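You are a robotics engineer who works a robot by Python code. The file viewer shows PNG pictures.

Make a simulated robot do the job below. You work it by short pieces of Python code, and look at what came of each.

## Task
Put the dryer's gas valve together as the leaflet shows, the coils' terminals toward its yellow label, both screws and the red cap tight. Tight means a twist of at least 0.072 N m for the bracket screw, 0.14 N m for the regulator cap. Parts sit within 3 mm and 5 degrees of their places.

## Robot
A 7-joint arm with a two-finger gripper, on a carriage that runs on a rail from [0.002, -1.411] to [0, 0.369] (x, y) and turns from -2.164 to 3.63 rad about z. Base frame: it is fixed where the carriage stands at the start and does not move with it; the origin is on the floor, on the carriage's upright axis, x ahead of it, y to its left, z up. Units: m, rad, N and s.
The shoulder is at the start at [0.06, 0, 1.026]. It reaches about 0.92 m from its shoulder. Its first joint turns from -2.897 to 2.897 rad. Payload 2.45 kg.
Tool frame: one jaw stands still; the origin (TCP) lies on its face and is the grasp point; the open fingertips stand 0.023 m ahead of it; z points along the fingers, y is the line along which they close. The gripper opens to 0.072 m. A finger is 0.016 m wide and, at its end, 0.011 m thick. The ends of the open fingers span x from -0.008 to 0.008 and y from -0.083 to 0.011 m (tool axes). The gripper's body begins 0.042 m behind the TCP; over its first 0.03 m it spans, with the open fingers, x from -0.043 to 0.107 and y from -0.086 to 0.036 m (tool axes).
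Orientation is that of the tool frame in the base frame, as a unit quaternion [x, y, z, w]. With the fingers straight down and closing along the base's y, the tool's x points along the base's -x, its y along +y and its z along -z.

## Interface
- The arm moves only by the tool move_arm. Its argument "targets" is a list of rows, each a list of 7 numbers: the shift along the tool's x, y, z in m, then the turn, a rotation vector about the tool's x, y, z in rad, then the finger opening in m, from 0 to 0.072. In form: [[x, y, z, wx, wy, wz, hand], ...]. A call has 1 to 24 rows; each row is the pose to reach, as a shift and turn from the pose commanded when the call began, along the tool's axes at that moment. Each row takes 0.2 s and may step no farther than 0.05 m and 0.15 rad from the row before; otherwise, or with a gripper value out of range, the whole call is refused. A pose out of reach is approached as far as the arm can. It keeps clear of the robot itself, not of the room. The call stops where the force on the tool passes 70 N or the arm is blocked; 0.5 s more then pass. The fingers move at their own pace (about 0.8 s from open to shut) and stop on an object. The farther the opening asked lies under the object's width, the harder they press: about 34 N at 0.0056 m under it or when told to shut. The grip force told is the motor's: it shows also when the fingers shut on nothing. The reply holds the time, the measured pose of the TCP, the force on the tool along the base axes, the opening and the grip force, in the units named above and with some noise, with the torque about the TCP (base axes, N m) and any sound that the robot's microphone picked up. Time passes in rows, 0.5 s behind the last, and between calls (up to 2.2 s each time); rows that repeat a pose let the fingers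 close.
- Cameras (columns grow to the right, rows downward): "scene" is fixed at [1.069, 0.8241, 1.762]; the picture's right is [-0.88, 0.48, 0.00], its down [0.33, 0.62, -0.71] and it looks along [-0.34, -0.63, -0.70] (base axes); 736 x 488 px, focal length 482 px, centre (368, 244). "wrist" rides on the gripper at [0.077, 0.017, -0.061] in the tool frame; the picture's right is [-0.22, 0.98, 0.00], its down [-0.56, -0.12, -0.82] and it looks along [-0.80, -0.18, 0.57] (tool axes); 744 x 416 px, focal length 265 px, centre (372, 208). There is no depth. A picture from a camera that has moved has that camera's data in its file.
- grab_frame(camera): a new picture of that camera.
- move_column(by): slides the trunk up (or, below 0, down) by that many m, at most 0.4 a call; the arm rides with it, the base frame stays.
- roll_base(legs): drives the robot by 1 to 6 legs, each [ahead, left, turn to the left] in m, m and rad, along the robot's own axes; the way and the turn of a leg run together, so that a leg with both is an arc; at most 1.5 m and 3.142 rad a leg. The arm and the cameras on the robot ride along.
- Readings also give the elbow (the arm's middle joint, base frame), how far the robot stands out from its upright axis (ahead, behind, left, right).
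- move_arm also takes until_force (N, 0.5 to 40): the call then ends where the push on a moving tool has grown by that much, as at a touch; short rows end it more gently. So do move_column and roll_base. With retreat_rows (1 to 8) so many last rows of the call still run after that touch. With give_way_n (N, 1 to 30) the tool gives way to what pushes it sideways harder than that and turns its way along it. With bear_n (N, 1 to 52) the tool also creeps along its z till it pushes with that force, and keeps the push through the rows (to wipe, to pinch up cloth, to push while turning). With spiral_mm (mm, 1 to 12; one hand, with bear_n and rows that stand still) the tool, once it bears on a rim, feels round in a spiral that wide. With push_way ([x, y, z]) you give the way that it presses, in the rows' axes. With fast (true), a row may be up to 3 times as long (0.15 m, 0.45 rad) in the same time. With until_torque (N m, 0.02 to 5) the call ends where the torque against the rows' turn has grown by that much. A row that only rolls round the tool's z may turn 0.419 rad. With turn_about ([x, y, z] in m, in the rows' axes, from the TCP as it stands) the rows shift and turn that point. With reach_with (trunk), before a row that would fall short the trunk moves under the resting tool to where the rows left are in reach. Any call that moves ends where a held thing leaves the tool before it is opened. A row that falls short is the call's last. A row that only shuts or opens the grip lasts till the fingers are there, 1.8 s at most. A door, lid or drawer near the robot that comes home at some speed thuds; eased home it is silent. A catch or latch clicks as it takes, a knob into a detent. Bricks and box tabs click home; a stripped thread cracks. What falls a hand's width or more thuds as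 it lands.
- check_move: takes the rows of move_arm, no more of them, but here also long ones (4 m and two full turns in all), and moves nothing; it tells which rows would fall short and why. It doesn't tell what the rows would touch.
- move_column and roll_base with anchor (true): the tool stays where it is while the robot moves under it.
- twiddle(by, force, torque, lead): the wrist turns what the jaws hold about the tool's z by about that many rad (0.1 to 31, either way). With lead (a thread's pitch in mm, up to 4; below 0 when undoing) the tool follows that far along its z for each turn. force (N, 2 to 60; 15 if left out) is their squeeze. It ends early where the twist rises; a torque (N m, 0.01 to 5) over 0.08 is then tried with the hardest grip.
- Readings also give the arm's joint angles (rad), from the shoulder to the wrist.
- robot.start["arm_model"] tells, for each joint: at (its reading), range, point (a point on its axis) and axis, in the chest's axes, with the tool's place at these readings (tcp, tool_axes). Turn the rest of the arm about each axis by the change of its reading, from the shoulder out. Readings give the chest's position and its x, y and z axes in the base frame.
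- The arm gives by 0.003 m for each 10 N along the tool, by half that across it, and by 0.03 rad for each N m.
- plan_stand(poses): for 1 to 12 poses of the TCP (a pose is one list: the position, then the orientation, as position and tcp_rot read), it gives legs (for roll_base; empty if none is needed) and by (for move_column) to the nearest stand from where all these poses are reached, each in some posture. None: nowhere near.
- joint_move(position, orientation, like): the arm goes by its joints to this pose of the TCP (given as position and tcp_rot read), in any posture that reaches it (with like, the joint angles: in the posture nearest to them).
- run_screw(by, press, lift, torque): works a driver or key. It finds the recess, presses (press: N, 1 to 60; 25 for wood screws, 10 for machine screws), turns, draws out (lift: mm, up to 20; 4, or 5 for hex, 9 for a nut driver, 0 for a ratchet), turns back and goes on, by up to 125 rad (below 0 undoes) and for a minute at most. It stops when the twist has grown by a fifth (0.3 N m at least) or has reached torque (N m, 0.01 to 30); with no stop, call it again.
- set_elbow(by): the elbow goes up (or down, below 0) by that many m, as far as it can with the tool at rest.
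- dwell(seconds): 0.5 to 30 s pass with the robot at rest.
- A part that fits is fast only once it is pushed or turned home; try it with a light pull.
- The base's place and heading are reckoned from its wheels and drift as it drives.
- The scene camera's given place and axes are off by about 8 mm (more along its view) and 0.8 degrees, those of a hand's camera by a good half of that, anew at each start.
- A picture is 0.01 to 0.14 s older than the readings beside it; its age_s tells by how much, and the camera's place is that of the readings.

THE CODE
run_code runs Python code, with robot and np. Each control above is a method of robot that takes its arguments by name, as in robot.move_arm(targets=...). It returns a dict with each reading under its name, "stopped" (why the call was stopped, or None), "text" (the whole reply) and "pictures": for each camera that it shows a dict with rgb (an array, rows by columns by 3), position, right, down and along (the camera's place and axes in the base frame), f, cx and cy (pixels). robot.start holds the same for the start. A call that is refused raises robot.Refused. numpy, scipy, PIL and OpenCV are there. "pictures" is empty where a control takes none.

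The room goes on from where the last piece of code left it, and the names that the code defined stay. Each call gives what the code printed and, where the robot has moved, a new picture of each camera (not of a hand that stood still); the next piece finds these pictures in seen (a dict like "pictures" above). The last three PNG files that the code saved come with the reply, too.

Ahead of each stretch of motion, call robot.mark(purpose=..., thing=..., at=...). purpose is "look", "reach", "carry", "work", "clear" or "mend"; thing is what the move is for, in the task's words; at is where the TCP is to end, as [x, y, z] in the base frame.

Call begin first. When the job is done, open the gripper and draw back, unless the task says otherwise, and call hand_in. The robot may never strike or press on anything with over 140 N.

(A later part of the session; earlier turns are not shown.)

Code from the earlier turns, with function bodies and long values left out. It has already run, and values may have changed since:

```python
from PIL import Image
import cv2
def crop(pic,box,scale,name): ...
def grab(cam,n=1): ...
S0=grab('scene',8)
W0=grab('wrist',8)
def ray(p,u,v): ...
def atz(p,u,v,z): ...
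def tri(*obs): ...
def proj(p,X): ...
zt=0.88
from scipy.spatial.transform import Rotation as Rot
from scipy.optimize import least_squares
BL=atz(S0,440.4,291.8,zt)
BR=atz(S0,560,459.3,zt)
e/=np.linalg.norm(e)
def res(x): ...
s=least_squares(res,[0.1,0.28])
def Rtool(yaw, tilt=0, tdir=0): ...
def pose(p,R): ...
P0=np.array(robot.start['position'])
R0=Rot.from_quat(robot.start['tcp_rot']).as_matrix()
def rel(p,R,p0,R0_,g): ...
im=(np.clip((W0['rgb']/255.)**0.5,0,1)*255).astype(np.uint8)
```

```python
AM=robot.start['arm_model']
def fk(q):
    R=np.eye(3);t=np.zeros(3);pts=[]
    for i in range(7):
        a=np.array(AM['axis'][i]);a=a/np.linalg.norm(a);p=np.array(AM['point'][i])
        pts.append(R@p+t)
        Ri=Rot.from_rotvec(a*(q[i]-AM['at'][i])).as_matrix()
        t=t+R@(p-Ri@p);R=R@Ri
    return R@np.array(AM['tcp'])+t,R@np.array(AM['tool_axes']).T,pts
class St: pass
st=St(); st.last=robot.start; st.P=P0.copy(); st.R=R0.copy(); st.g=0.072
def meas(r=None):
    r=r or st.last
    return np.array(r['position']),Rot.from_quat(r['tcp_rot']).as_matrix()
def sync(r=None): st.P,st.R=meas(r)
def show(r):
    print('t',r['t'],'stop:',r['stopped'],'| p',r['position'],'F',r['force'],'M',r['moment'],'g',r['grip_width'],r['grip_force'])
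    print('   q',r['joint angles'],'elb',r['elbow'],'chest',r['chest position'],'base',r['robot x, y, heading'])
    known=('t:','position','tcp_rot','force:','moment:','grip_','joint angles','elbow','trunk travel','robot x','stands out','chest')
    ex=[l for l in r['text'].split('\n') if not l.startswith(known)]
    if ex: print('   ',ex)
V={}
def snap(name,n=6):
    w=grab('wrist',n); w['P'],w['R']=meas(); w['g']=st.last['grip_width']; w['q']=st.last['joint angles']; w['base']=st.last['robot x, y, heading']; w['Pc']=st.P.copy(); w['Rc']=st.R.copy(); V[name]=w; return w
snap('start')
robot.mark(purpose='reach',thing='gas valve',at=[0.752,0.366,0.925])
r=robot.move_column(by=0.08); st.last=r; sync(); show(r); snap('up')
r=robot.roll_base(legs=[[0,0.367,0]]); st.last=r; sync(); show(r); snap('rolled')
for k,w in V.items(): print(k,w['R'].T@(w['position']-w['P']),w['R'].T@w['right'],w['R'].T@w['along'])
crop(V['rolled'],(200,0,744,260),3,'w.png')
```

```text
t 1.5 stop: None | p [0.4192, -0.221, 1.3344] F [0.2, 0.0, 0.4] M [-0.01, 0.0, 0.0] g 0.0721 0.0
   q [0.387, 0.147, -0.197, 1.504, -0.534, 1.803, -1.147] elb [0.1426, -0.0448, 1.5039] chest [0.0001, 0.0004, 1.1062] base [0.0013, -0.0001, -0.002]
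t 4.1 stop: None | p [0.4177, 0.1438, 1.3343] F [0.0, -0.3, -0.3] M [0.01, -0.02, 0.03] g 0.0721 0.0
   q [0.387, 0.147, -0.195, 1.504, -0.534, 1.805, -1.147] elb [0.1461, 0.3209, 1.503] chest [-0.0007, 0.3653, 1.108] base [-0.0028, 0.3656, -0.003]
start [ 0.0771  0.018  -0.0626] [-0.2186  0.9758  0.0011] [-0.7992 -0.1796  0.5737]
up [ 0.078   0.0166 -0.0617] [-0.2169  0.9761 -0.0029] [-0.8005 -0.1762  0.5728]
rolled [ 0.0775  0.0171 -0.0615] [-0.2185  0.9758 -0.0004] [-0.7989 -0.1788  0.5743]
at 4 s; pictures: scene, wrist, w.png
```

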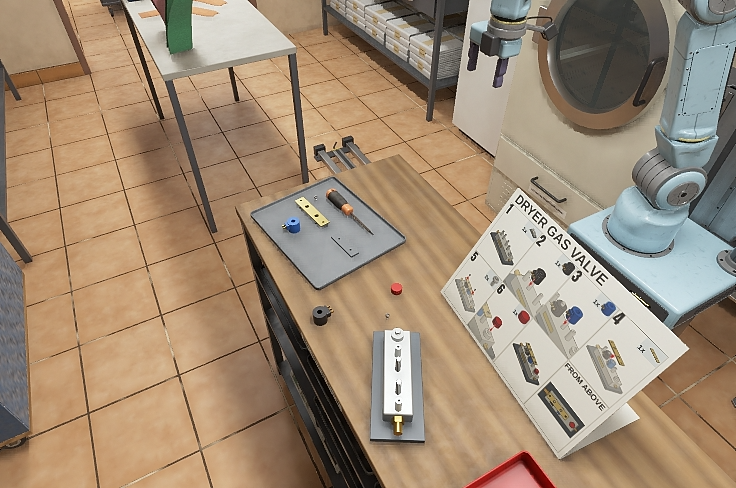

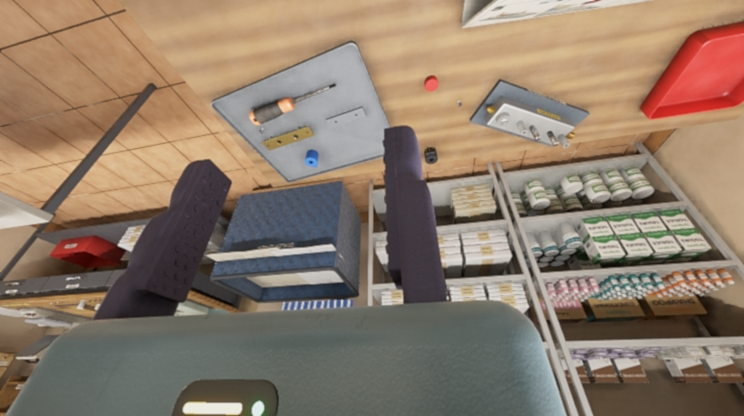

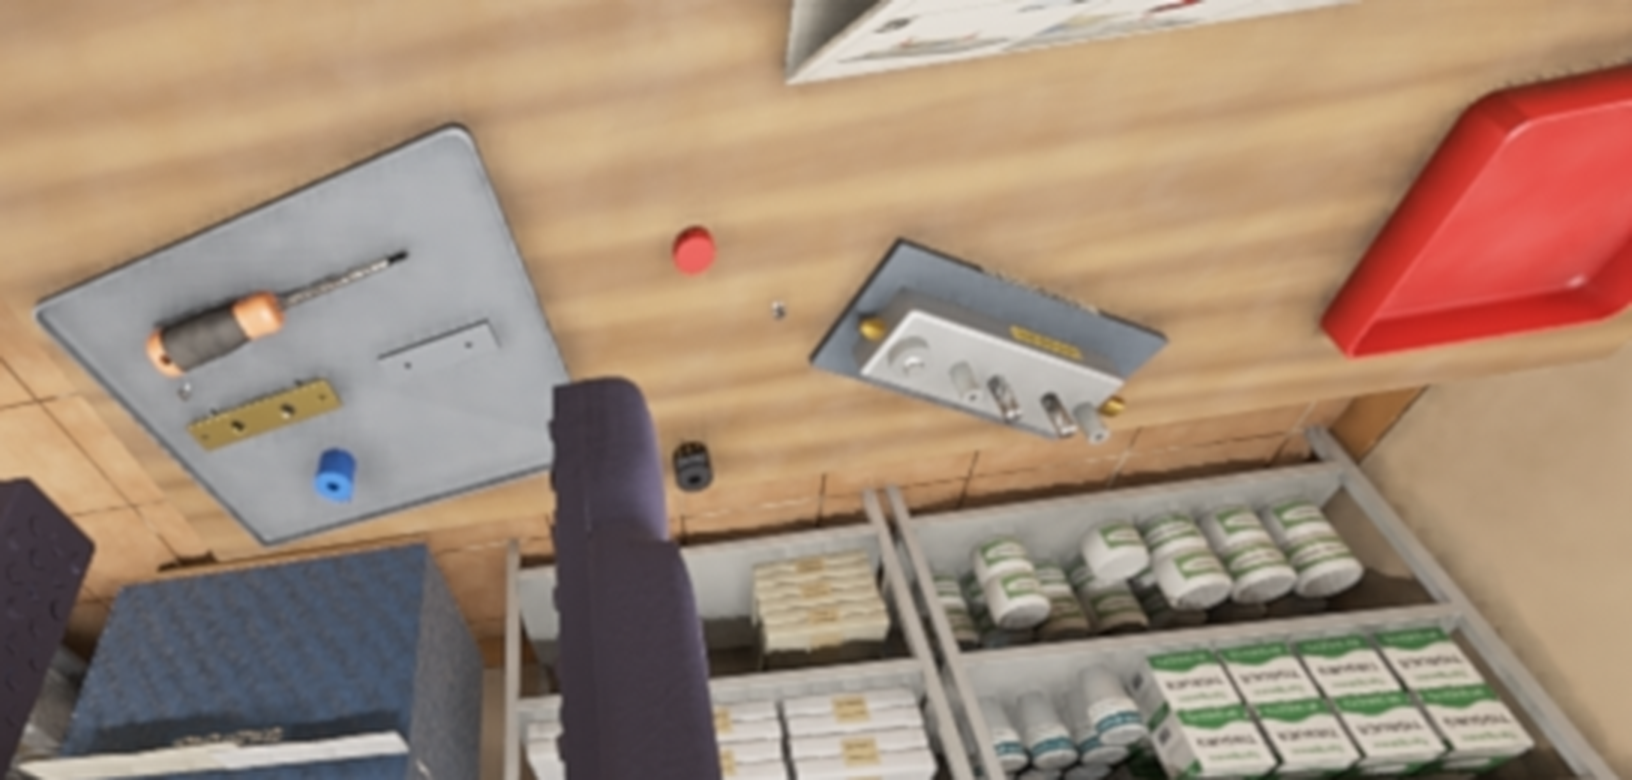

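```python
ps=[robot.grab_frame(camera='wrist')['pictures']['wrist'] for i in range(6)]
for a in ps: print(a['position'],a['along'],a['right'],a['f'])
print(np.std([a['rgb'].astype(float) for a in ps],0).mean())
Wr=V['rolled']
def c3(u,v): return (Wr,200+u/3,v/3)
print('cap',tri(c3(694,252),(W0,370+1221/4,263/4)))
print('screw',tri(c3(779,312),(W0,370+1278/4,367/4)))
print('black',tri(c3(694,478),(W0,370+964/4,643/4)))
print('blue',tri(c3(333,486),(W0,370+386/4,654/4)))
print('platec',tri(c3(811,361),(W0,370+1270/4,456/4)))
print('st2',tri(c3(1098,436),(S0,360+351/9,310+814/9)))
print('st1',tri(c3(970,396),(S0,360+344/9,310+329/9)))
print('leafBL',tri(c3(788,82),(S0,440.4,291.8)))
print('pl',tri(c3(901,243),(S0,360+541/9,310+205/9)),tri(c3(1166,340),(S0,360+584/9,310+1172/9)))
```

```text
[0.3401 0.1611 1.3956] [ 0.7997 -0.1804 -0.5727] [0.2205 0.9754 0.0008] 264.9
[0.3401 0.1611 1.3956] [ 0.7997 -0.1804 -0.5727] [0.2205 0.9754 0.0008] 264.9
[0.3401 0.1611 1.3956] [ 0.7997 -0.1804 -0.5727] [0.2205 0.9754 0.0008] 264.9
[0.3401 0.1611 1.3956] [ 0.7997 -0.1804 -0.5727] [0.2205 0.9754 0.0008] 264.9
[0.3401 0.1611 1.3956] [ 0.7997 -0.1804 -0.5727] [0.2205 0.9754 0.0008] 264.9
[0.3401 0.1611 1.3956] [ 0.7997 -0.1804 -0.5727] [0.2205 0.9754 0.0008] 264.9
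1.9308976435401133
cap (array([0.6509, 0.212 , 0.8946]), [0.0025, 0.0025])
screw (array([0.7108, 0.2694, 0.8917]), [0.002, 0.002])
black (array([0.8446, 0.2021, 0.9102]), [0.0024, 0.0024])
blue (array([ 0.7814, -0.0976,  0.9148]), [0.0023, 0.0023])
platec (array([0.7577, 0.2939, 0.8949]), [0.0032, 0.0032])
st2 (array([0.8195, 0.4846, 0.9542]), [0.0022, 0.0022])
st1 (array([0.7618, 0.3862, 0.9527]), [0.0023, 0.0023])
leafBL (array([0.5679, 0.2668, 0.8815]), [0.0046, 0.0046])
pl (array([0.6775, 0.3444, 0.8888]), [0.0028, 0.0028]) (array([0.7981, 0.5467, 0.89  ]), [0.0025, 0.0025])
at 4 s; pictures: none, as the robot has not moved
```

```python
from scipy.interpolate import CubicSpline, PchipInterpolator
from scipy.spatial.transform import Slerp
def plan(wps,v=0.04,w=0.13,nmin=1,ease=True):
    # wps: list of (p,R[,g]); smooth path from the commanded pose
    Ps=[st.P]+[np.array(a[0],float) for a in wps]; Rs=[st.R]+[a[1] for a in wps]
    gs=[st.g]
    for a in wps: gs.append(a[2] if len(a)>2 else gs[-1])
    L=[0]
    for i in range(1,len(Ps)):
        L.append(L[-1]+max(np.linalg.norm(Ps[i]-Ps[i-1])/v,Rot.from_matrix(Rs[i-1].T@Rs[i]).magnitude()/w,1e-3))
    fp=PchipInterpolator(L,np.array(Ps)); fr=Slerp(L,Rot.from_matrix(Rs))
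    n=max(nmin,int(np.ceil(L[-1]+(1 if ease and L[-1]>2 else 0))))
    while True:
        wt=np.ones(n)
        if ease and n>=4: wt[0]=wt[-1]=0.5
        s=np.minimum(np.cumsum(wt)/wt.sum()*L[-1],L[-1])
        out=[(fp(t),fr(t).as_matrix(),float(np.interp(t,L,gs))) for t in s]
        pp=[st.P]+[o[0] for o in out]; rr=[st.R]+[o[1] for o in out]
        if max(np.linalg.norm(pp[i+1]-pp[i]) for i in range(n))<0.049 and max(Rot.from_matrix(rr[i].T@rr[i+1]).magnitude() for i in range(n))<0.148: return out
        n+=1
def run(path,quiet=False,**kw):
    for i in range(0,len(path),24):
        ch=path[i:i+24]
        r=robot.move_arm(targets=[rel(p,R,st.P,st.R,g) for p,R,g in ch],**kw); st.last=r
        st.P,st.R,st.g=np.array(ch[-1][0]),ch[-1][1],ch[-1][2]
        if r['stopped'] or 'bear_n' in kw or 'give_way_n' in kw or np.linalg.norm(meas()[0]-st.P)>0.006:
            print('resync; off by',meas()[0]-st.P); st.P=meas()[0]
            if Rot.from_matrix(meas()[1].T@st.R).magnitude()>0.02: st.R=meas()[1]
            break
    if not quiet: show(r)
    return r
def chk(path):
    idx=np.unique(np.linspace(0,len(path)-1,min(24,len(path))).round().astype(int))
    return robot.check_move(targets=[rel(*path[i][:2],st.P,st.R,path[i][2]) for i in idx])['text']
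def hd(a): return np.array([np.cos(np.radians(a)),np.sin(np.radians(a)),0])
def elbow_est(p,R,chest=None):
    c=np.array(chest if chest is not None else st.last['chest position']); s=c+[0.06,0,0]; w=np.array(p)-0.1816*R[:,2]
    D=np.linalg.norm(w-s); u=(w-s)/D; a=(0.4077**2-0.3264**2+D*D)/(2*D); h=np.sqrt(max(0,0.4077**2-a*a))
    n=np.array([0,0,1.])-u*u[2]; n/=np.linalg.norm(n); return round(D,3),s+a*u+h*n,w
Rg=Rtool(59.5,25,59.5); Pg=np.array([0.752,0.367,0.93])+0.035*hd(-30.5)
Ph=Pg-0.11*Rg[:,2]
print(elbow_est(Pg,Rg),elbow_est(Ph,Rg))
path=plan([((0.62,0.22,1.22),Rtool(120,10,59.5)),(Ph,Rg)])
print(len(path),chk(path))
robot.mark(purpose='reach',thing='gas valve',at=[float(x) for x in Pg])
if 'every row' in chk(path):
    r=run(path); snap('vh'); crop(V['vh'],(0,0,744,416),2,'w.png')
```

```text
(np.float64(0.689), array([0.4467, 0.3187, 1.2263]), array([0.7432, 0.2831, 1.0946])) (np.float64(0.677), array([0.4148, 0.2995, 1.2964]), array([0.7196, 0.2431, 1.1943]))
18 every row is in reach
t 8.2 stop: None | p [0.7584, 0.3079, 1.031] F [0.2, 0.7, -0.3] M [-0.01, -0.01, -0.03] g 0.0721 0.0
   q [0.016, 1.021, -0.387, 1.009, 0.45, 1.349, 1.155] elb [0.4211, 0.3444, 1.2869] chest [-0.0006, 0.3654, 1.108] base [-0.0014, 0.3633, -0.004]
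    ["joints allow a turn about the tool's z of: [2.094, -4.887]"]
at 8 s; pictures: scene, wrist, w.png
```

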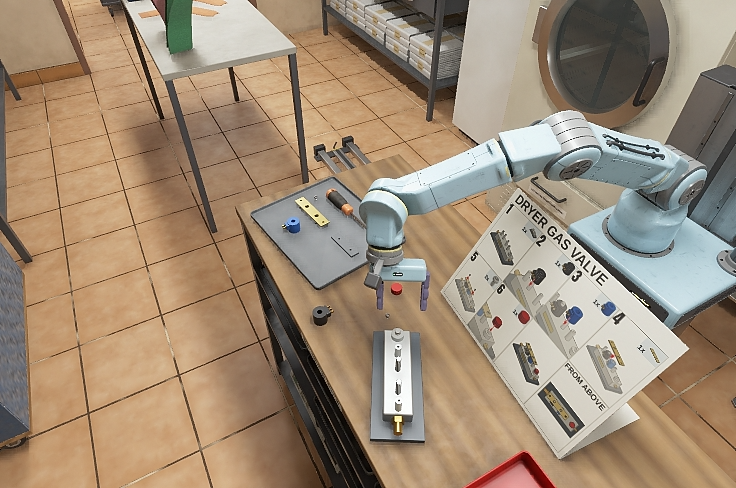

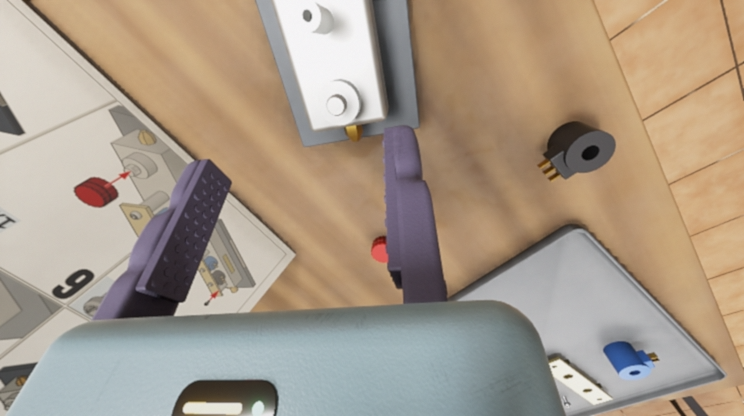

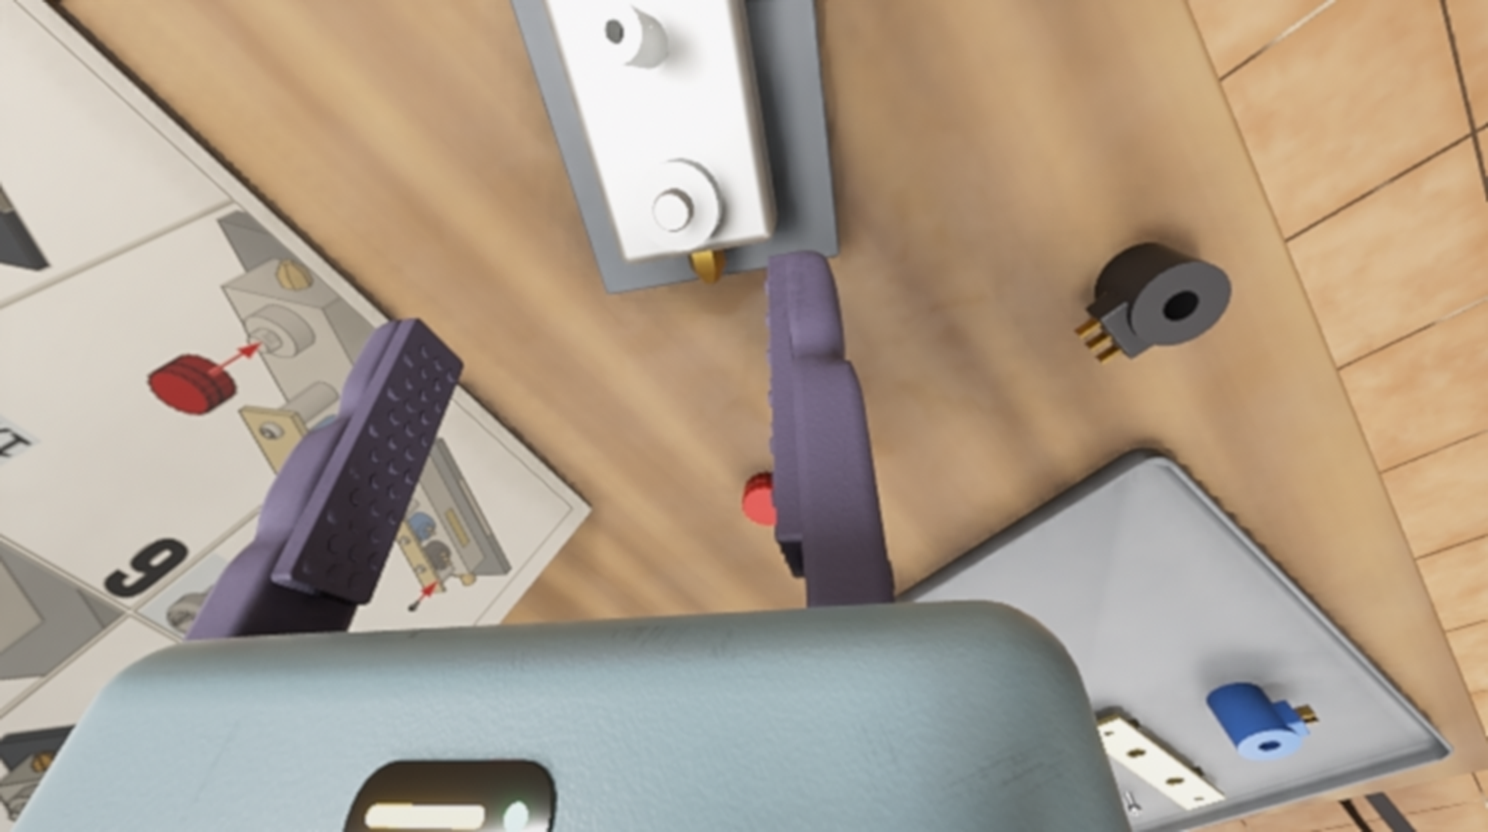

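```python
from PIL import ImageDraw
def montage(items,name,half=10,sc=12,cols=6,gam=1.0):
    n=len(items); s=2*half*sc; rows=(n+cols-1)//cols
    M=Image.new('RGB',(cols*(s+4),rows*(s+4)))
    for i,(lab,pic,uv) in enumerate(items):
        A=np.float32([[1/sc,0,uv[0]-half-0.5+0.5/sc],[0,1/sc,uv[1]-half-0.5+0.5/sc]])
        im=cv2.warpAffine(pic['rgb'],A,(s,s),flags=cv2.INTER_CUBIC|cv2.WARP_INVERSE_MAP)
        im=Image.fromarray((255*(im/255.)**gam).astype(np.uint8)); d=ImageDraw.Draw(im); c=s//2
        d.line([c-8,c,c+8,c],fill=(0,255,0)); d.line([c,c-8,c,c+8],fill=(0,255,0)); d.text((3,3),lab,fill=(255,0,255))
        M.paste(im,((i%cols)*(s+4),(i//cols)*(s+4)))
    M.save(name)
V['S']=S0
S1=grab('scene',6)
OBS={
'S':dict(black=(305+174/12,275+443/12),blue=(275+217/12,180+492/12),bh1=(275+311/12,180+245/12),bh2=(275+385/12,180+317/12),bh3=(275+501/12,180+427/12),bh4=(275+579/12,180+502/12),cap=(305+1099/12,275+143/12),st1=(360+344/9,310+329/9),st2=(360+351/9,310+814/9),gh1=(275+771/12,180+703/12),gh2=(275+906/12,180+835/12),tip=(275+1184/12,180+658/12),leaf=(440.4,291.8),pc1=(360+121/9,310+191/9),pc2=(360+541/9,310+205/9)),
'start':dict(black=(370+964/4,643/4),blue=(370+386/4,654/4),bh1=(370+202/4,576/4),bh2=(370+267/4,556/4),bh3=(370+365/4,529/4),bh4=(370+435/4,511/4),cap=(370+1223/4,265/4),gh1=(370+601/4,457/4),gh2=(370+724/4,423/4),tip=(370+732/4,263/4),pc1=(370+1270/4,456/4)),
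'rolled':{k:(200+u/3,v/3) for k,(u,v) in dict(black=(694,478),blue=(333,486),bh1=(205,437),bh2=(238,427),bh3=(288,411),bh4=(322,397),cap=(694,253),gh1=(408,365),gh2=(469,345),tip=(408,255),st1=(970,396),st2=(1098,436),leaf=(788,82),pc1=(812,363),pc2=(901,243)).items()},
'vh':{k:(u/2,v/2) for k,(u,v) in dict(black=(1180,304),blue=(1269,746),bh4=(1110,733),bh3=(1136,753),bh2=(1175,781),bh1=(1199,799),st1=(615,32),leaf=(592,511),pc1=(838,255),pc2=(608,293)).items()}}
items=[(v+':'+k,V[v],uv) for v in OBS for k,uv in OBS[v].items()]
montage(items[:26],'m1.png',half=8,sc=12,cols=7,gam=0.8);montage(items[26:],'m2.png',half=8,sc=12,cols=7,gam=0.8)
crop(S1,(340,100,640,330),5,'s.png')
```

```text
at 8 s; pictures: m1.png, m2.png, s.png
```

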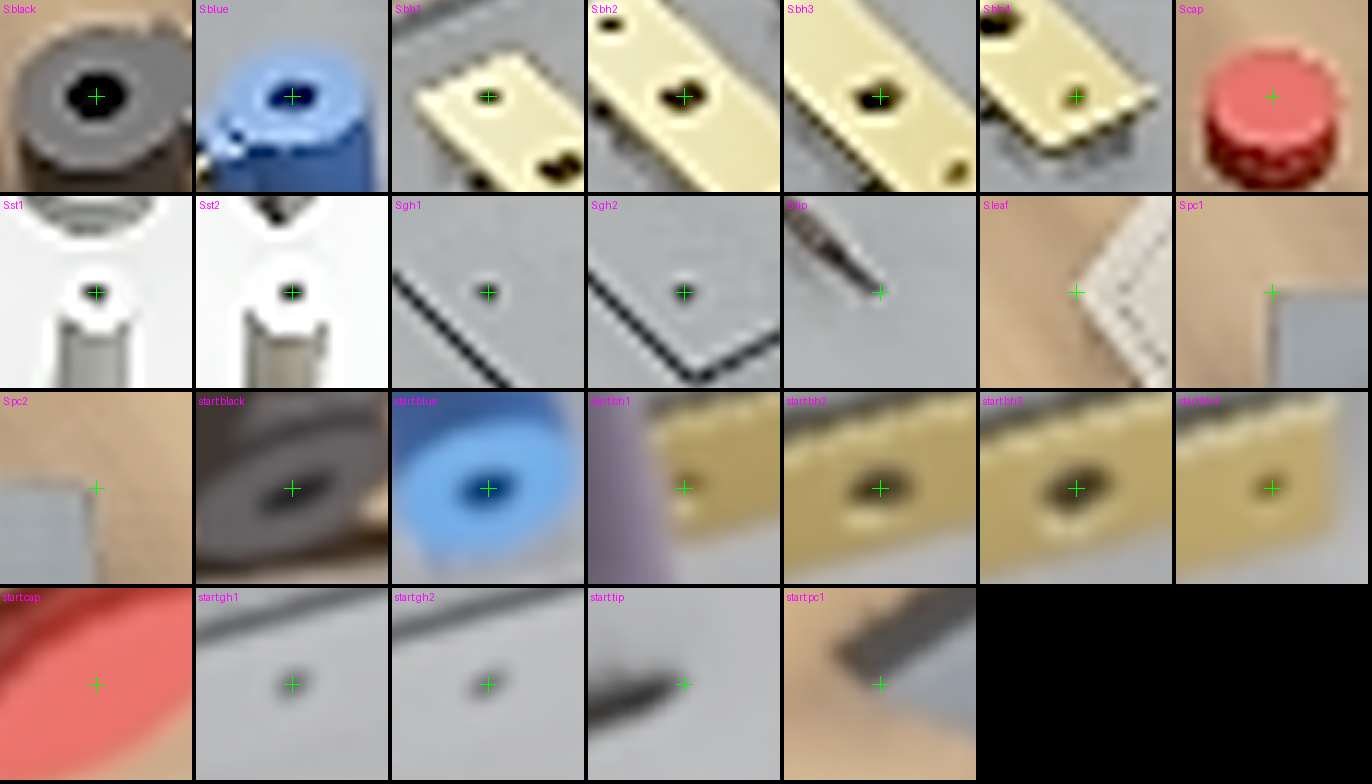

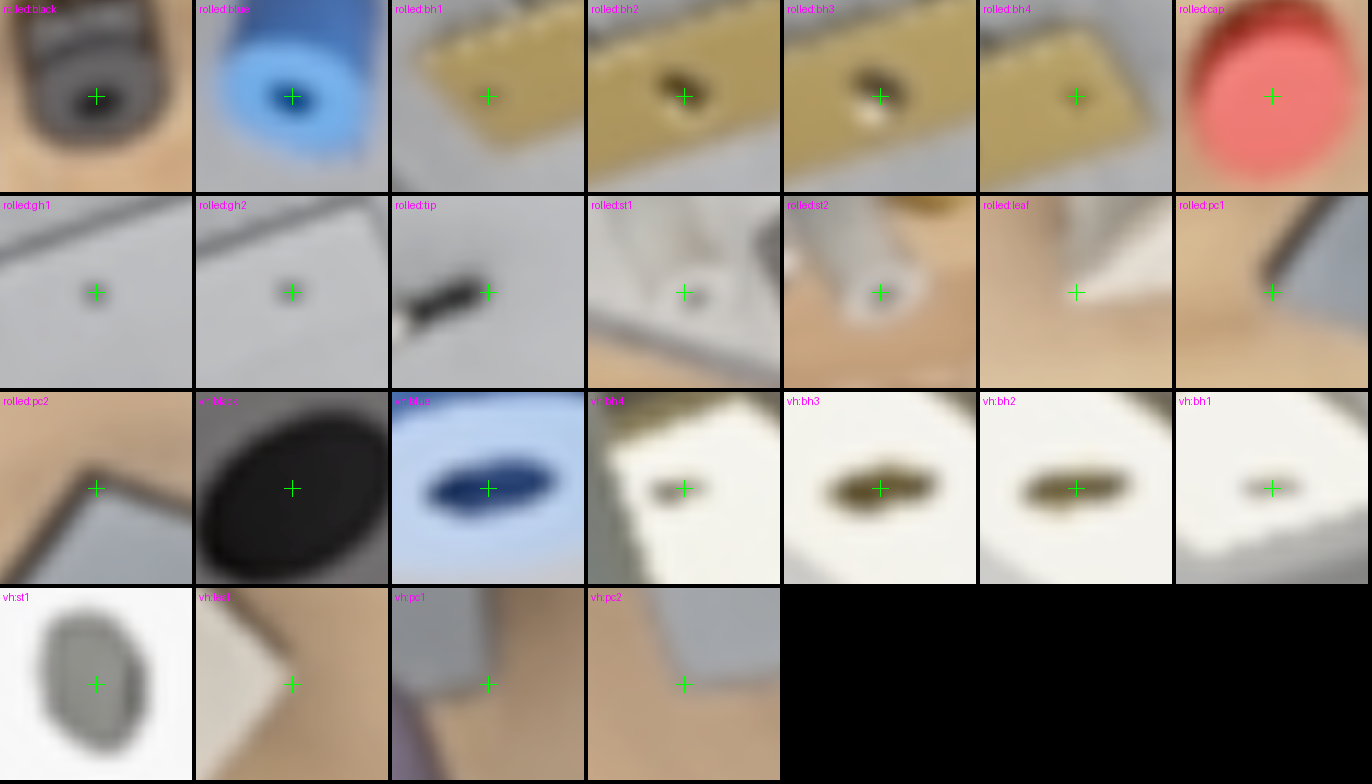

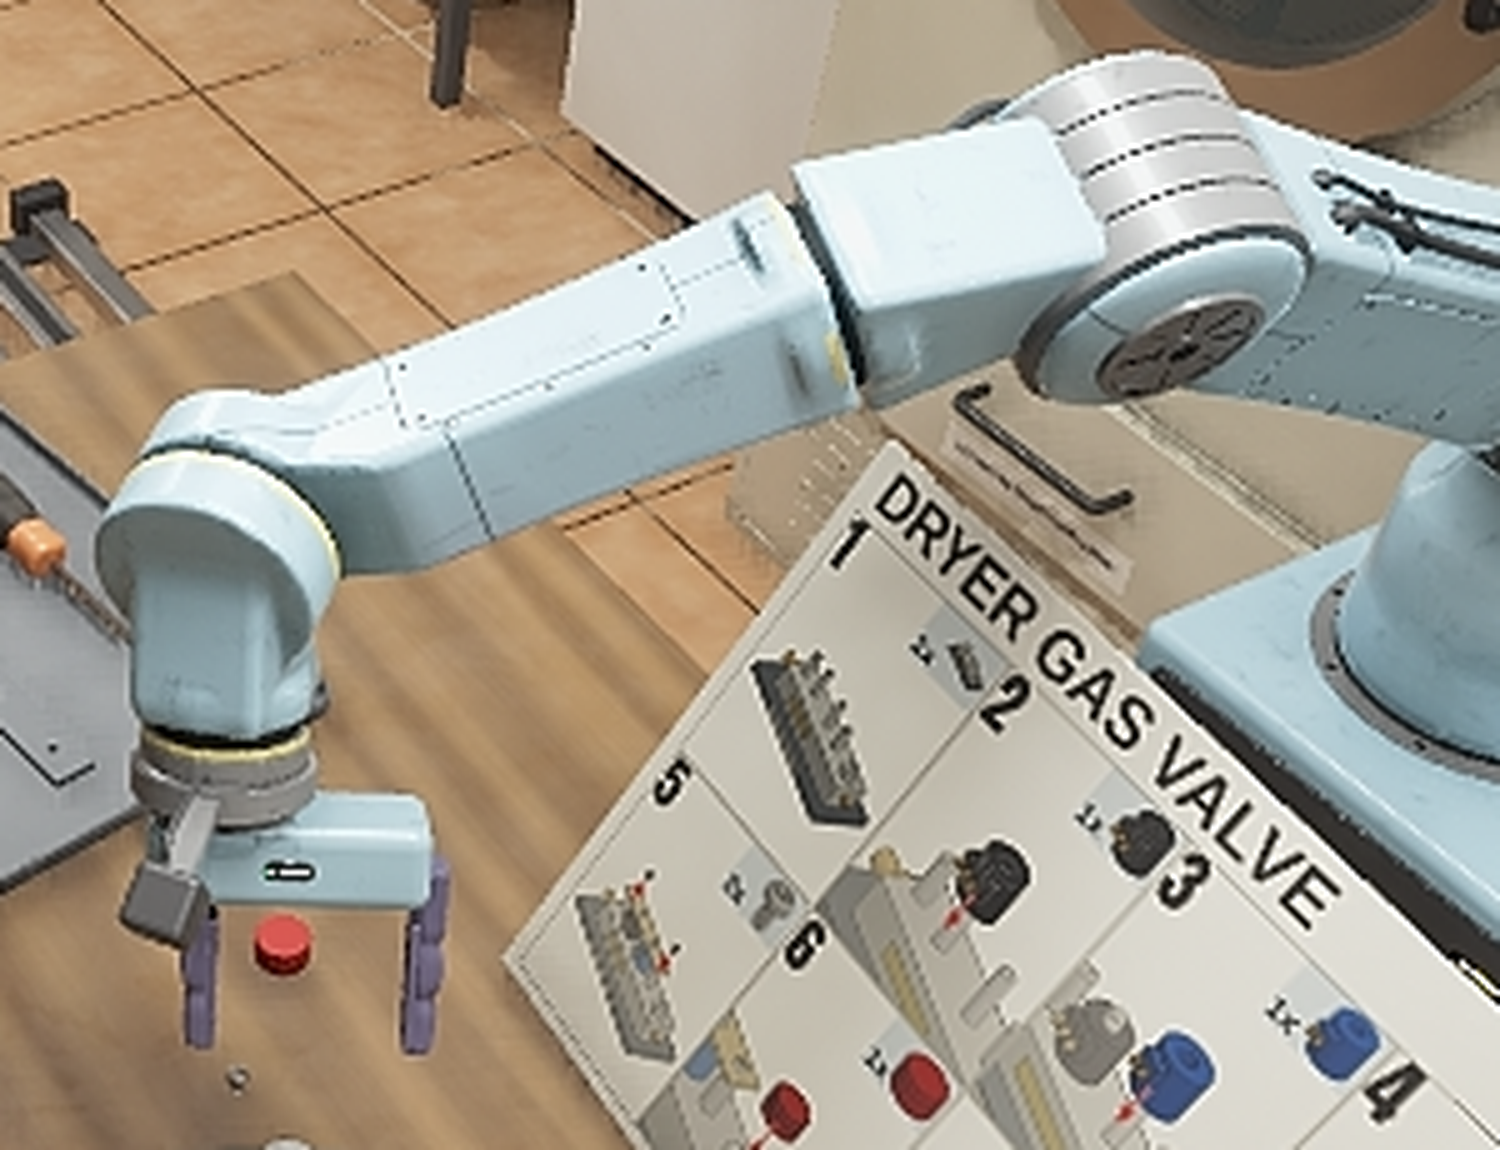

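```python
def nud(v,k,du,dv,sc=12): u=OBS[v][k]; OBS[v][k]=(u[0]+du/sc,u[1]+dv/sc)
nud('S','pc2',-3,-7);nud('S','pc1',2,-4);nud('S','cap',-1,0);nud('start','black',3,5);nud('start','bh2',-5,7);nud('start','bh3',-5,8);nud('start','pc1',-8,5);nud('start','blue',-2,2)
nud('rolled','black',2,5);nud('rolled','blue',0,3);nud('rolled','cap',2,10);nud('rolled','st1',10,5);nud('rolled','st2',3,3);nud('rolled','leaf',-6,6);nud('rolled','pc1',-3,8);nud('rolled','pc2',3,0)
nud('vh','black',2,8);nud('vh','blue',3,0);nud('vh','bh4',-5,2);nud('vh','st1',-3,-3);nud('vh','leaf',2,-10);nud('vh','pc1',4,10);nud('vh','pc2',-4,8)
del OBS['start']['cap'], OBS['start']['bh1']
# nominal mount
Cn=np.array([0.0773,0.0172,-0.0613]); Rn=Rot.from_matrix(np.array([V[k]['R'].T@np.c_[V[k]['right'],V[k]['down'],V[k]['along']] for k in ('start','up','rolled','vh')])).mean().as_matrix()
for k in ('start','up','rolled','vh'): print(V[k]['R'].T@(V[k]['position']-V[k]['P']), V[k]['P']-V[k]['Pc'])
def pj(C,Rc,f,cx,cy,X,k1=0):
    d=(np.asarray(X)-C)@Rc; xy=d[...,:2]/d[...,2:3]; xy=xy*(1+k1*(xy**2).sum(-1,keepdims=True)); return xy*f+[cx,cy]
FW=[((0.008,0,1),(80+1219/4,100+116/4)),((0.008,1,1),(80+517/4,100+239/4)),((-0.008,1,1),(80+606/4,100+326/4)),((0.008,0,0),(80+1237/4,100+682/4)),((-0.008,0,0),(80+1268/4,100+757/4)),((-0.008,1,0),(80+416/4,100+805/4))]
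FS={'vh':[((0.008,0.0005,0.023),(340+213/5,100+1049/5)),((0.008,-0.0725,0.023),(340+403/5,100+1054/5))]}
def toolpose(w):
    Rc=np.c_[w['right'],w['down'],w['along']]; R2=Rot.from_matrix(Rc@Rn.T).as_matrix()
    R=Rot.from_matrix([w['R'],R2]).mean().as_matrix(); P=(w['P']+w['position']-R@Cn)/2
    return P,R
LM={}
cal=St()
def BA(usek=False,verbose=True):
    names=sorted({k for v in OBS for k in OBS[v] if sum(k in OBS[u] for u in OBS)>1}); views=[v for v in OBS if v!='S']
    grp=sorted({V[v].get('stand',0) for v in views}); cur=V[views[-1]].get('stand',0)
    X0=[tri(*[(V[v],*OBS[v][k]) for v in OBS if k in OBS[v]])[0] if k not in LM else LM[k] for k in names]
    TP={v:toolpose(V[v]) for v in views}
    RS=Rot.from_matrix(np.c_[S0['right'],S0['down'],S0['along']]).as_matrix()
    nv=len(views); ng=len(grp)
    def un(x): return x[:6],x[6:12],x[12:18],x[18:18+6*nv].reshape(-1,6),x[18+6*nv:18+6*nv+3*ng].reshape(-1,3),x[18+6*nv+3*ng:].reshape(-1,3)
    def vp(i,dv,dg):
        v=views[i];P,R=TP[v]; P=P+dv[i,:3]; R=Rot.from_rotvec(dv[i,3:]).as_matrix()@R
        g=dg[grp.index(V[v].get('stand',0))]; Rz=Rot.from_rotvec([0,0,g[2]]).as_matrix(); b=np.array([0,V[v]['base'][1],0])
        return Rz@(P-b)+b+[g[0],g[1],0],Rz@R
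    def res(x,det=False):
        cw,cs,ex,dv,dg,X=un(x); C=Cn+Rn@cw[:3]; Rc=Rn@Rot.from_rotvec(cw[3:]).as_matrix(); out=[];D={}
        Cs=S0['position']+RS@cs[:3]; Rs=RS@Rot.from_rotvec(cs[3:]).as_matrix(); f=264.9*(1+ex[3])
        ks=[k for k in OBS['S'] if k in names]
        e=pj(Cs,Rs,482,368,244,X[[names.index(k) for k in ks]])-[OBS['S'][k] for k in ks]; out.append(e.ravel()/0.35); D['S']=dict(zip(ks,e))
        for i,v in enumerate(views):
            P,R=vp(i,dv,dg); ks=[k for k in OBS[v] if k in names]
            if ks:
                e=pj(P+R@C,R@Rc,f,372,208,X[[names.index(k) for k in ks]],ex[2])-[OBS[v][k] for k in ks]; out.append(e.ravel()/0.4); D[v]=dict(zip(ks,e))
            for j,(q,uv) in enumerate(FS.get(v,[])):
                e=pj(Cs,Rs,482,368,244,P+R@np.array(q))-uv; out.append(e/0.6); D[v]['fs%d'%j]=e
        D['F']={}
        for j,((x_,m,t),uv) in enumerate(FW):
            q=[x_*(1+ex[4]),ex[0] if m==0 else -0.072-ex[0],0.023+ex[5] if t else -0.023+ex[1]]
            e=pj(C,Rc,f,372,208,q,ex[2])-uv; out.append(e/0.7); D['F'][j]=e
        out+=[cw/[.005,.005,.01,.008,.008,.008],cs/[.008,.008,.016,.014,.014,.014],(ex-[0.0004,0,0,0,0,0])/[0.0003,0.01,0.05 if usek else 1e-5,0.03 if usek else 1e-5,0.04,0.0004],(dv/[.0005,.0005,.0005,.002,.002,.002]).ravel()]
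        for j,g in enumerate(grp): out.append(dg[j]/(1e-5 if g==cur else np.array([0.002,0.004,0.004])))
        return D if det else np.concatenate(out)
    s=least_squares(res,np.r_[np.zeros(18+6*nv+3*ng),np.ravel(X0)],x_scale=0.002,loss='soft_l1',f_scale=2)
    cw,cs,ex,dv,dg,X=un(s.x); sd=np.sqrt(np.diag(np.linalg.pinv(s.jac.T@s.jac)))
    cal.C=Cn+Rn@cw[:3]; cal.R=Rn@Rot.from_rotvec(cw[3:]).as_matrix(); cal.Cs=S0['position']+RS@cs[:3]; cal.Rs=RS@Rot.from_rotvec(cs[3:]).as_matrix()
    cal.vp={v:vp(i,dv,dg) for i,v in enumerate(views)}
    LM.update(dict(zip(names,X)))
    print('cost',s.cost,len(s.fun)-len(s.x),'cw',cw,'sd',sd[:6],'C',cal.C,'\ncs',cs,'ex',ex,'\ndg',dg)
    if verbose:
        print('dv',dv)
        for v,d in res(s.x,True).items(): print(v,{k:np.round(e,1).tolist() for k,e in d.items() if np.linalg.norm(e)>0.6})
        for k,q,w in zip(names,X,un(sd)[5]): print(k,q,w)
for k,s_ in (('start',0),('up',0),('rolled',1),('vh',1)): V[k]['stand']=s_
BA(True,False); BA()
```

```text
[ 0.0771  0.018  -0.0626] [0. 0. 0.]
[ 0.078   0.0166 -0.0617] [0. 0. 0.]
[ 0.0775  0.0171 -0.0615] [0. 0. 0.]
[ 0.077   0.0166 -0.0599] [-0.0002 -0.0013  0.0013]
cost 12.591220563357432 69 cw [-0.0053  0.0002  0.0114 -0.0069  0.0012 -0.0083] sd [0.0004 0.0005 0.0011 0.0025 0.0025 0.0023] C [ 0.0692  0.01   -0.0549] 
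cs [-0.0032 -0.0034  0.0108  0.0008  0.0016 -0.0032] ex [ 0.0007 -0.0076 -0.0029 -0.0037 -0.0814 -0.0001] 
dg [[ 0.0002  0.002  -0.0004]
 [-0.     -0.      0.    ]]
cost 13.477696808736164 69 cw [-0.0055  0.0002  0.0107 -0.0073  0.003  -0.0081] sd [0.0004 0.0005 0.0009 0.0025 0.0022 0.0023] C [ 0.0698  0.0099 -0.0553] 
cs [-0.003  -0.0033  0.0144  0.0007  0.0014 -0.0027] ex [ 0.0007 -0.0077 -0.     -0.     -0.0803 -0.0001] 
dg [[ 0.0001  0.0023  0.0004]
 [-0.     -0.      0.    ]]
dv [[ 0.      0.      0.      0.0005  0.0001 -0.0002]
 [-0.     -0.0001 -0.0001 -0.0003  0.0005 -0.0003]
 [ 0.      0.0001  0.0001 -0.0011 -0.0001  0.0002]]
S {}
start {}
rolled {}
vh {}
F {5: [0.1, 0.8]}
bh1 [ 0.732  -0.1936  0.8957] [0.0015 0.0017 0.0019]
bh2 [ 0.7274 -0.1615  0.8958] [0.0014 0.0013 0.0018]
bh3 [ 0.7199 -0.1144  0.8957] [0.0013 0.0012 0.0017]
bh4 [ 0.7147 -0.0825  0.8958] [0.0012 0.0011 0.0017]
black [0.8499 0.1954 0.9098] [0.0008 0.0008 0.0014]
blue [ 0.7898 -0.1031  0.9148] [0.0013 0.0012 0.0016]
cap [0.6581 0.2031 0.8945] [0.0009 0.0009 0.0016]
gh1 [ 0.7031 -0.0096  0.8908] [0.0011 0.001  0.0017]
gh2 [0.6957 0.0397 0.8907] [0.001  0.0009 0.0016]
leaf [0.571  0.2574 0.8855] [0.0008 0.0008 0.0014]
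pc1 [0.7643 0.285  0.8934] [0.0007 0.0007 0.0015]
pc2 [0.6789 0.3354 0.8928] [0.0008 0.0007 0.0014]
st1 [0.7619 0.3781 0.9563] [0.0007 0.0007 0.0013]
st2 [0.8185 0.4746 0.956 ] [0.0011 0.001  0.0017]
tip [0.6189 0.0192 0.8911] [0.001  0.001  0.0016]
at 8 s; pictures: none, as the robot has not moved
```

```python
def cv(name):
    w=V[name] if isinstance(name,str) else name
    if w['f']>400: C,Rc=cal.Cs,cal.Rs
    else:
        P,R=cal.vp[name] if isinstance(name,str) and name in cal.vp else toolpose(w); C=P+R@cal.C; Rc=R@cal.R
    return dict(w,position=C,right=Rc[:,0],down=Rc[:,1],along=Rc[:,2])
def ortho(pic,c,z,half=0.04,px=600,gam=1.0,step=0.01,ang=0):
    # top view on the plane z: picture right = heading ang, up = ang+90
    a=hd(ang);b=hd(ang+90); t=(np.arange(px)+0.5)/px*2*half-half
    X=np.array([c[0],c[1],z])+t[None,:,None]*a-t[:,None,None]*b
    uv=proj(pic,X).astype(np.float32)-0.5
    im=cv2.remap(pic['rgb'],uv[...,0],uv[...,1],cv2.INTER_CUBIC)
    im=Image.fromarray((255*(im/255.)**gam).astype(np.uint8)); d=ImageDraw.Draw(im)
    n=int(half/step)
    for i in range(-n,n+1):
        for j in range(-n,n+1):
            x=px/2+i*step/half*px/2; y=px/2+j*step/half*px/2; k=6 if i==j==0 else 2
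            d.line([x-k,y,x+k,y],fill=(0,255,0)); d.line([x,y-k,x,y+k],fill=(0,255,0))
    return im
def hcat(ims,name,cols=None):
    cols=cols or len(ims); w=max(i.width for i in ims);h=max(i.height for i in ims)
    M=Image.new('RGB',(w*cols,h*((len(ims)+cols-1)//cols)))
    for i,im in enumerate(ims): M.paste(im,((i%cols)*w,(i//cols)*h))
    M.save(name)
c=cv('vh');Sc=cv('S')
b1=tri((c,773/2,236/2),(Sc,360+223/9,310+182/9));b2=tri((c,625/2,261/2),(Sc,360+448/9,310+189/9));print(b1,b2,np.linalg.norm(b1[0]-b2[0]))
print('regtop',tri((c,672/2,210/2),(Sc,360+340/9,310+190/9)))
ax=LM['st2']-LM['st1'];print(np.degrees(np.arctan2(ax[1],ax[0])),np.linalg.norm(ax))
BL=atz(Sc,440.4,291.8,0.8855);BR=atz(Sc,560,459.3,0.8855);e=(BR-BL);print(BL,BR,np.linalg.norm(e));e/=np.linalg.norm(e)
for B,uv in ((BL,(518,187.8)),(BR,(689.6,348.2))):
    o,d=ray(Sc,*uv); t=((B-o)@e)/(d@e); X=o+t*d; print(X,np.linalg.norm(X-B))
print('plate far',atz(Sc,360+91/9,310+1160/9,0.893),atz(Sc,360+584/9,310+1175/9,0.893))
hcat([ortho(c,LM['black'],0.9098,0.04,700,0.6),ortho(c,LM['blue'],0.9148,0.04,700),ortho(c,(0.75,0.355),0.925,0.06,700,1.5,ang=-30.4),ortho(Sc,(0.78,0.41),0.925,0.14,700,1.5,ang=-30.4)],'o.png',2)
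```

```text
(array([0.754 , 0.3124, 0.923 ]), [0.0006, 0.0006]) (array([0.7093, 0.3398, 0.9247]), [0.0001, 0.0001]) 0.05247246691030736
regtop (array([0.7402, 0.3405, 0.9458]), [0.0002, 0.0002])
59.59389359984457 0.11187588446613123
[0.5714 0.2577 0.8855] [0.6033 0.6757 0.8855] 0.4191862127988223
[0.4212 0.2692 1.1438] 0.29898053780460365
[0.4542 0.6871 1.1437] 0.29834278955123295
plate far [0.8831 0.4872 0.893 ] [0.7977 0.5366 0.893 ]
at 8 s; pictures: o.png
```

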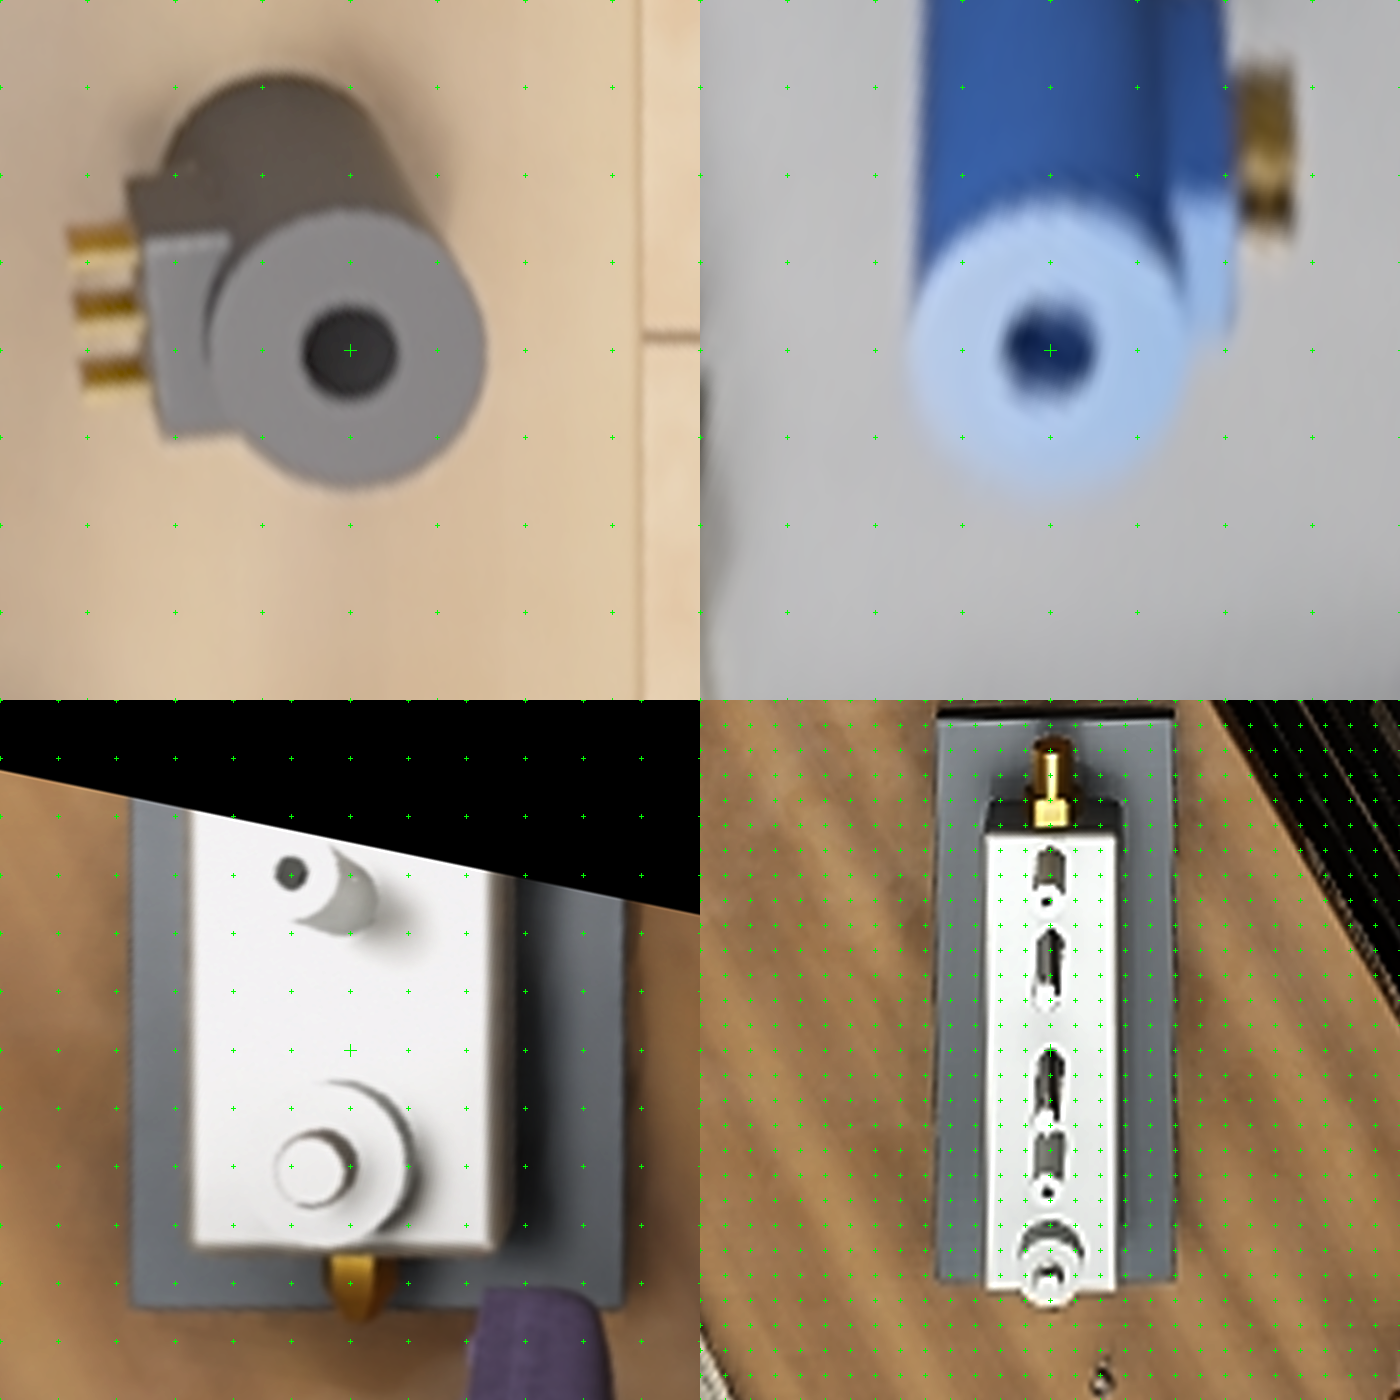

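```python
VC0=np.array([0.781,0.411,0]); A0=59.6
Gc=VC0-0.025*hd(A0)
Rg=Rtool(A0+180)
Pg=Gc+0.034*hd(A0+90)+[0,0,0.932]
path=plan([((0.748,0.36,1.02),Rtool(150,12,59.5)),(Pg+[0,0,0.065],Rg),(Pg+[0,0,0.03],Rg)],w=0.146,ease=False)
print(len(path),chk(path),[elbow_est(p,R)[0] for p,R,g in path])
robot.mark(purpose='reach',thing='gas valve',at=[float(x) for x in Pg])
if len(path)>24: path=plan([((0.748,0.36,1.02),Rtool(150,12,59.5)),(Pg+[0,0,0.062],Rg)],w=0.146,ease=False)
if 'every row' in chk(path):
    r=run(path); snap('vh2')['stand']=1; crop(V['vh2'],(0,0,744,416),2,'w.png')
```

```text
23 would fall short: row 23 (row 23: joint 3, 7 at its end (1 is at the shoulder); short by 0.006 m and 0.768 rad; another posture of the arm reaches the last pose; with reach_with the robot looks for a place from which the rows are in reach) [np.float64(0.679), np.float64(0.68), np.float64(0.682), np.float64(0.682), np.float64(0.683), np.float64(0.683), np.float64(0.683), np.float64(0.682), np.float64(0.681), np.float64(0.679), np.float64(0.677), np.float64(0.678), np.float64(0.681), np.float64(0.682), np.float64(0.684), np.float64(0.685), np.float64(0.686), np.float64(0.686), np.float64(0.687), np.float64(0.686), np.float64(0.686), np.float64(0.685), np.float64(0.682)]
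at 8 s; pictures: scene, wrist
```

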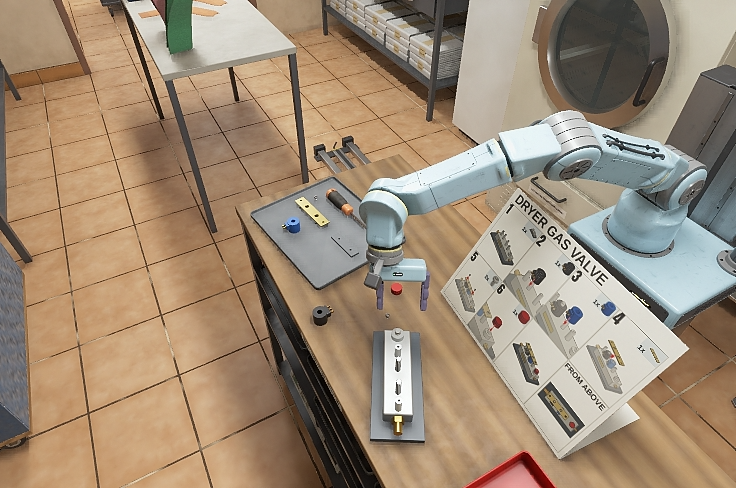

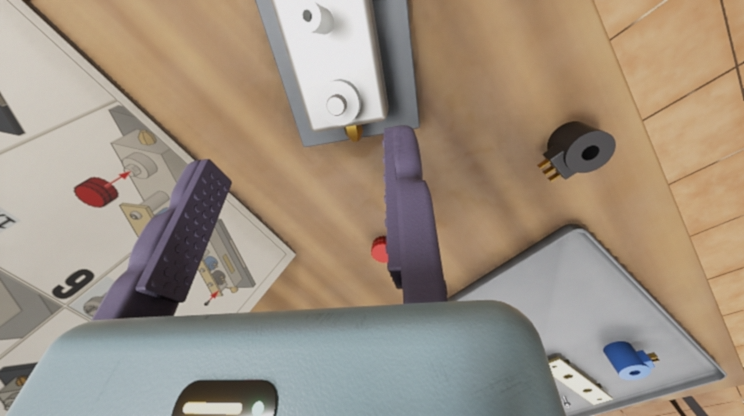

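```python
def rows(path):
    out=[];prev=np.zeros(3)
    for p,R,g in path:
        a=np.array(rel(p,R,st.P,st.R,g)); rv=a[3:6]; n=np.linalg.norm(rv)
        if n>1e-6:
            rv=min([rv+k*2*np.pi*rv/n for k in (-1,0,1)],key=lambda x:np.linalg.norm(x-prev))
        a[3:6]=rv; prev=rv; out.append([float(x) for x in a])
    return out
def run(path,quiet=False,**kw):
    for i in range(0,len(path),24):
        ch=path[i:i+24]
        r=robot.move_arm(targets=rows(ch),**kw); st.last=r
        st.P,st.R,st.g=np.array(ch[-1][0]),ch[-1][1],ch[-1][2]
        if r['stopped'] or 'bear_n' in kw or 'give_way_n' in kw or np.linalg.norm(meas()[0]-st.P)>0.006:
            print('resync; off by',meas()[0]-st.P); st.P=meas()[0]
            if Rot.from_matrix(meas()[1].T@st.R).magnitude()>0.02: st.R=meas()[1]
            break
    if not quiet: show(r)
    return r
def chk(path):
    rr=rows(path); idx=np.unique(np.linspace(0,len(path)-1,min(24,len(path))).round().astype(int))
    return robot.check_move(targets=[rr[i] for i in idx])['text']
print(np.array(rows(path))[-2:],chk(path))
if 'every row' in chk(path):
    r=run(path); snap('vh2')['stand']=1; crop(V['vh2'],(0,0,744,416),2,'w.png')
```

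```text
[[ 0.0535 -0.0663  0.0604  0.6745 -0.0021 -3.0544  0.072 ]
 [ 0.0385 -0.0663  0.0927  0.6803  0.0006 -3.0688  0.072 ]] every row is in reach
t 13.3 stop: None | p [0.7386, 0.4039, 0.9623] F [0.1, -0.2, 0.5] M [0.03, -0.02, 0.02] g 0.0721 0.1
   q [-0.012, 1.089, 0.112, 0.972, -0.464, 1.281, -1.288] elb [0.4367, 0.3732, 1.2594] chest [-0.001, 0.3652, 1.108] base [-0.0014, 0.3633, -0.004]
    ["joints allow a turn about the tool's z of: [5.585, -1.92]"]
at 13 s; pictures: scene, wrist, w.png
```

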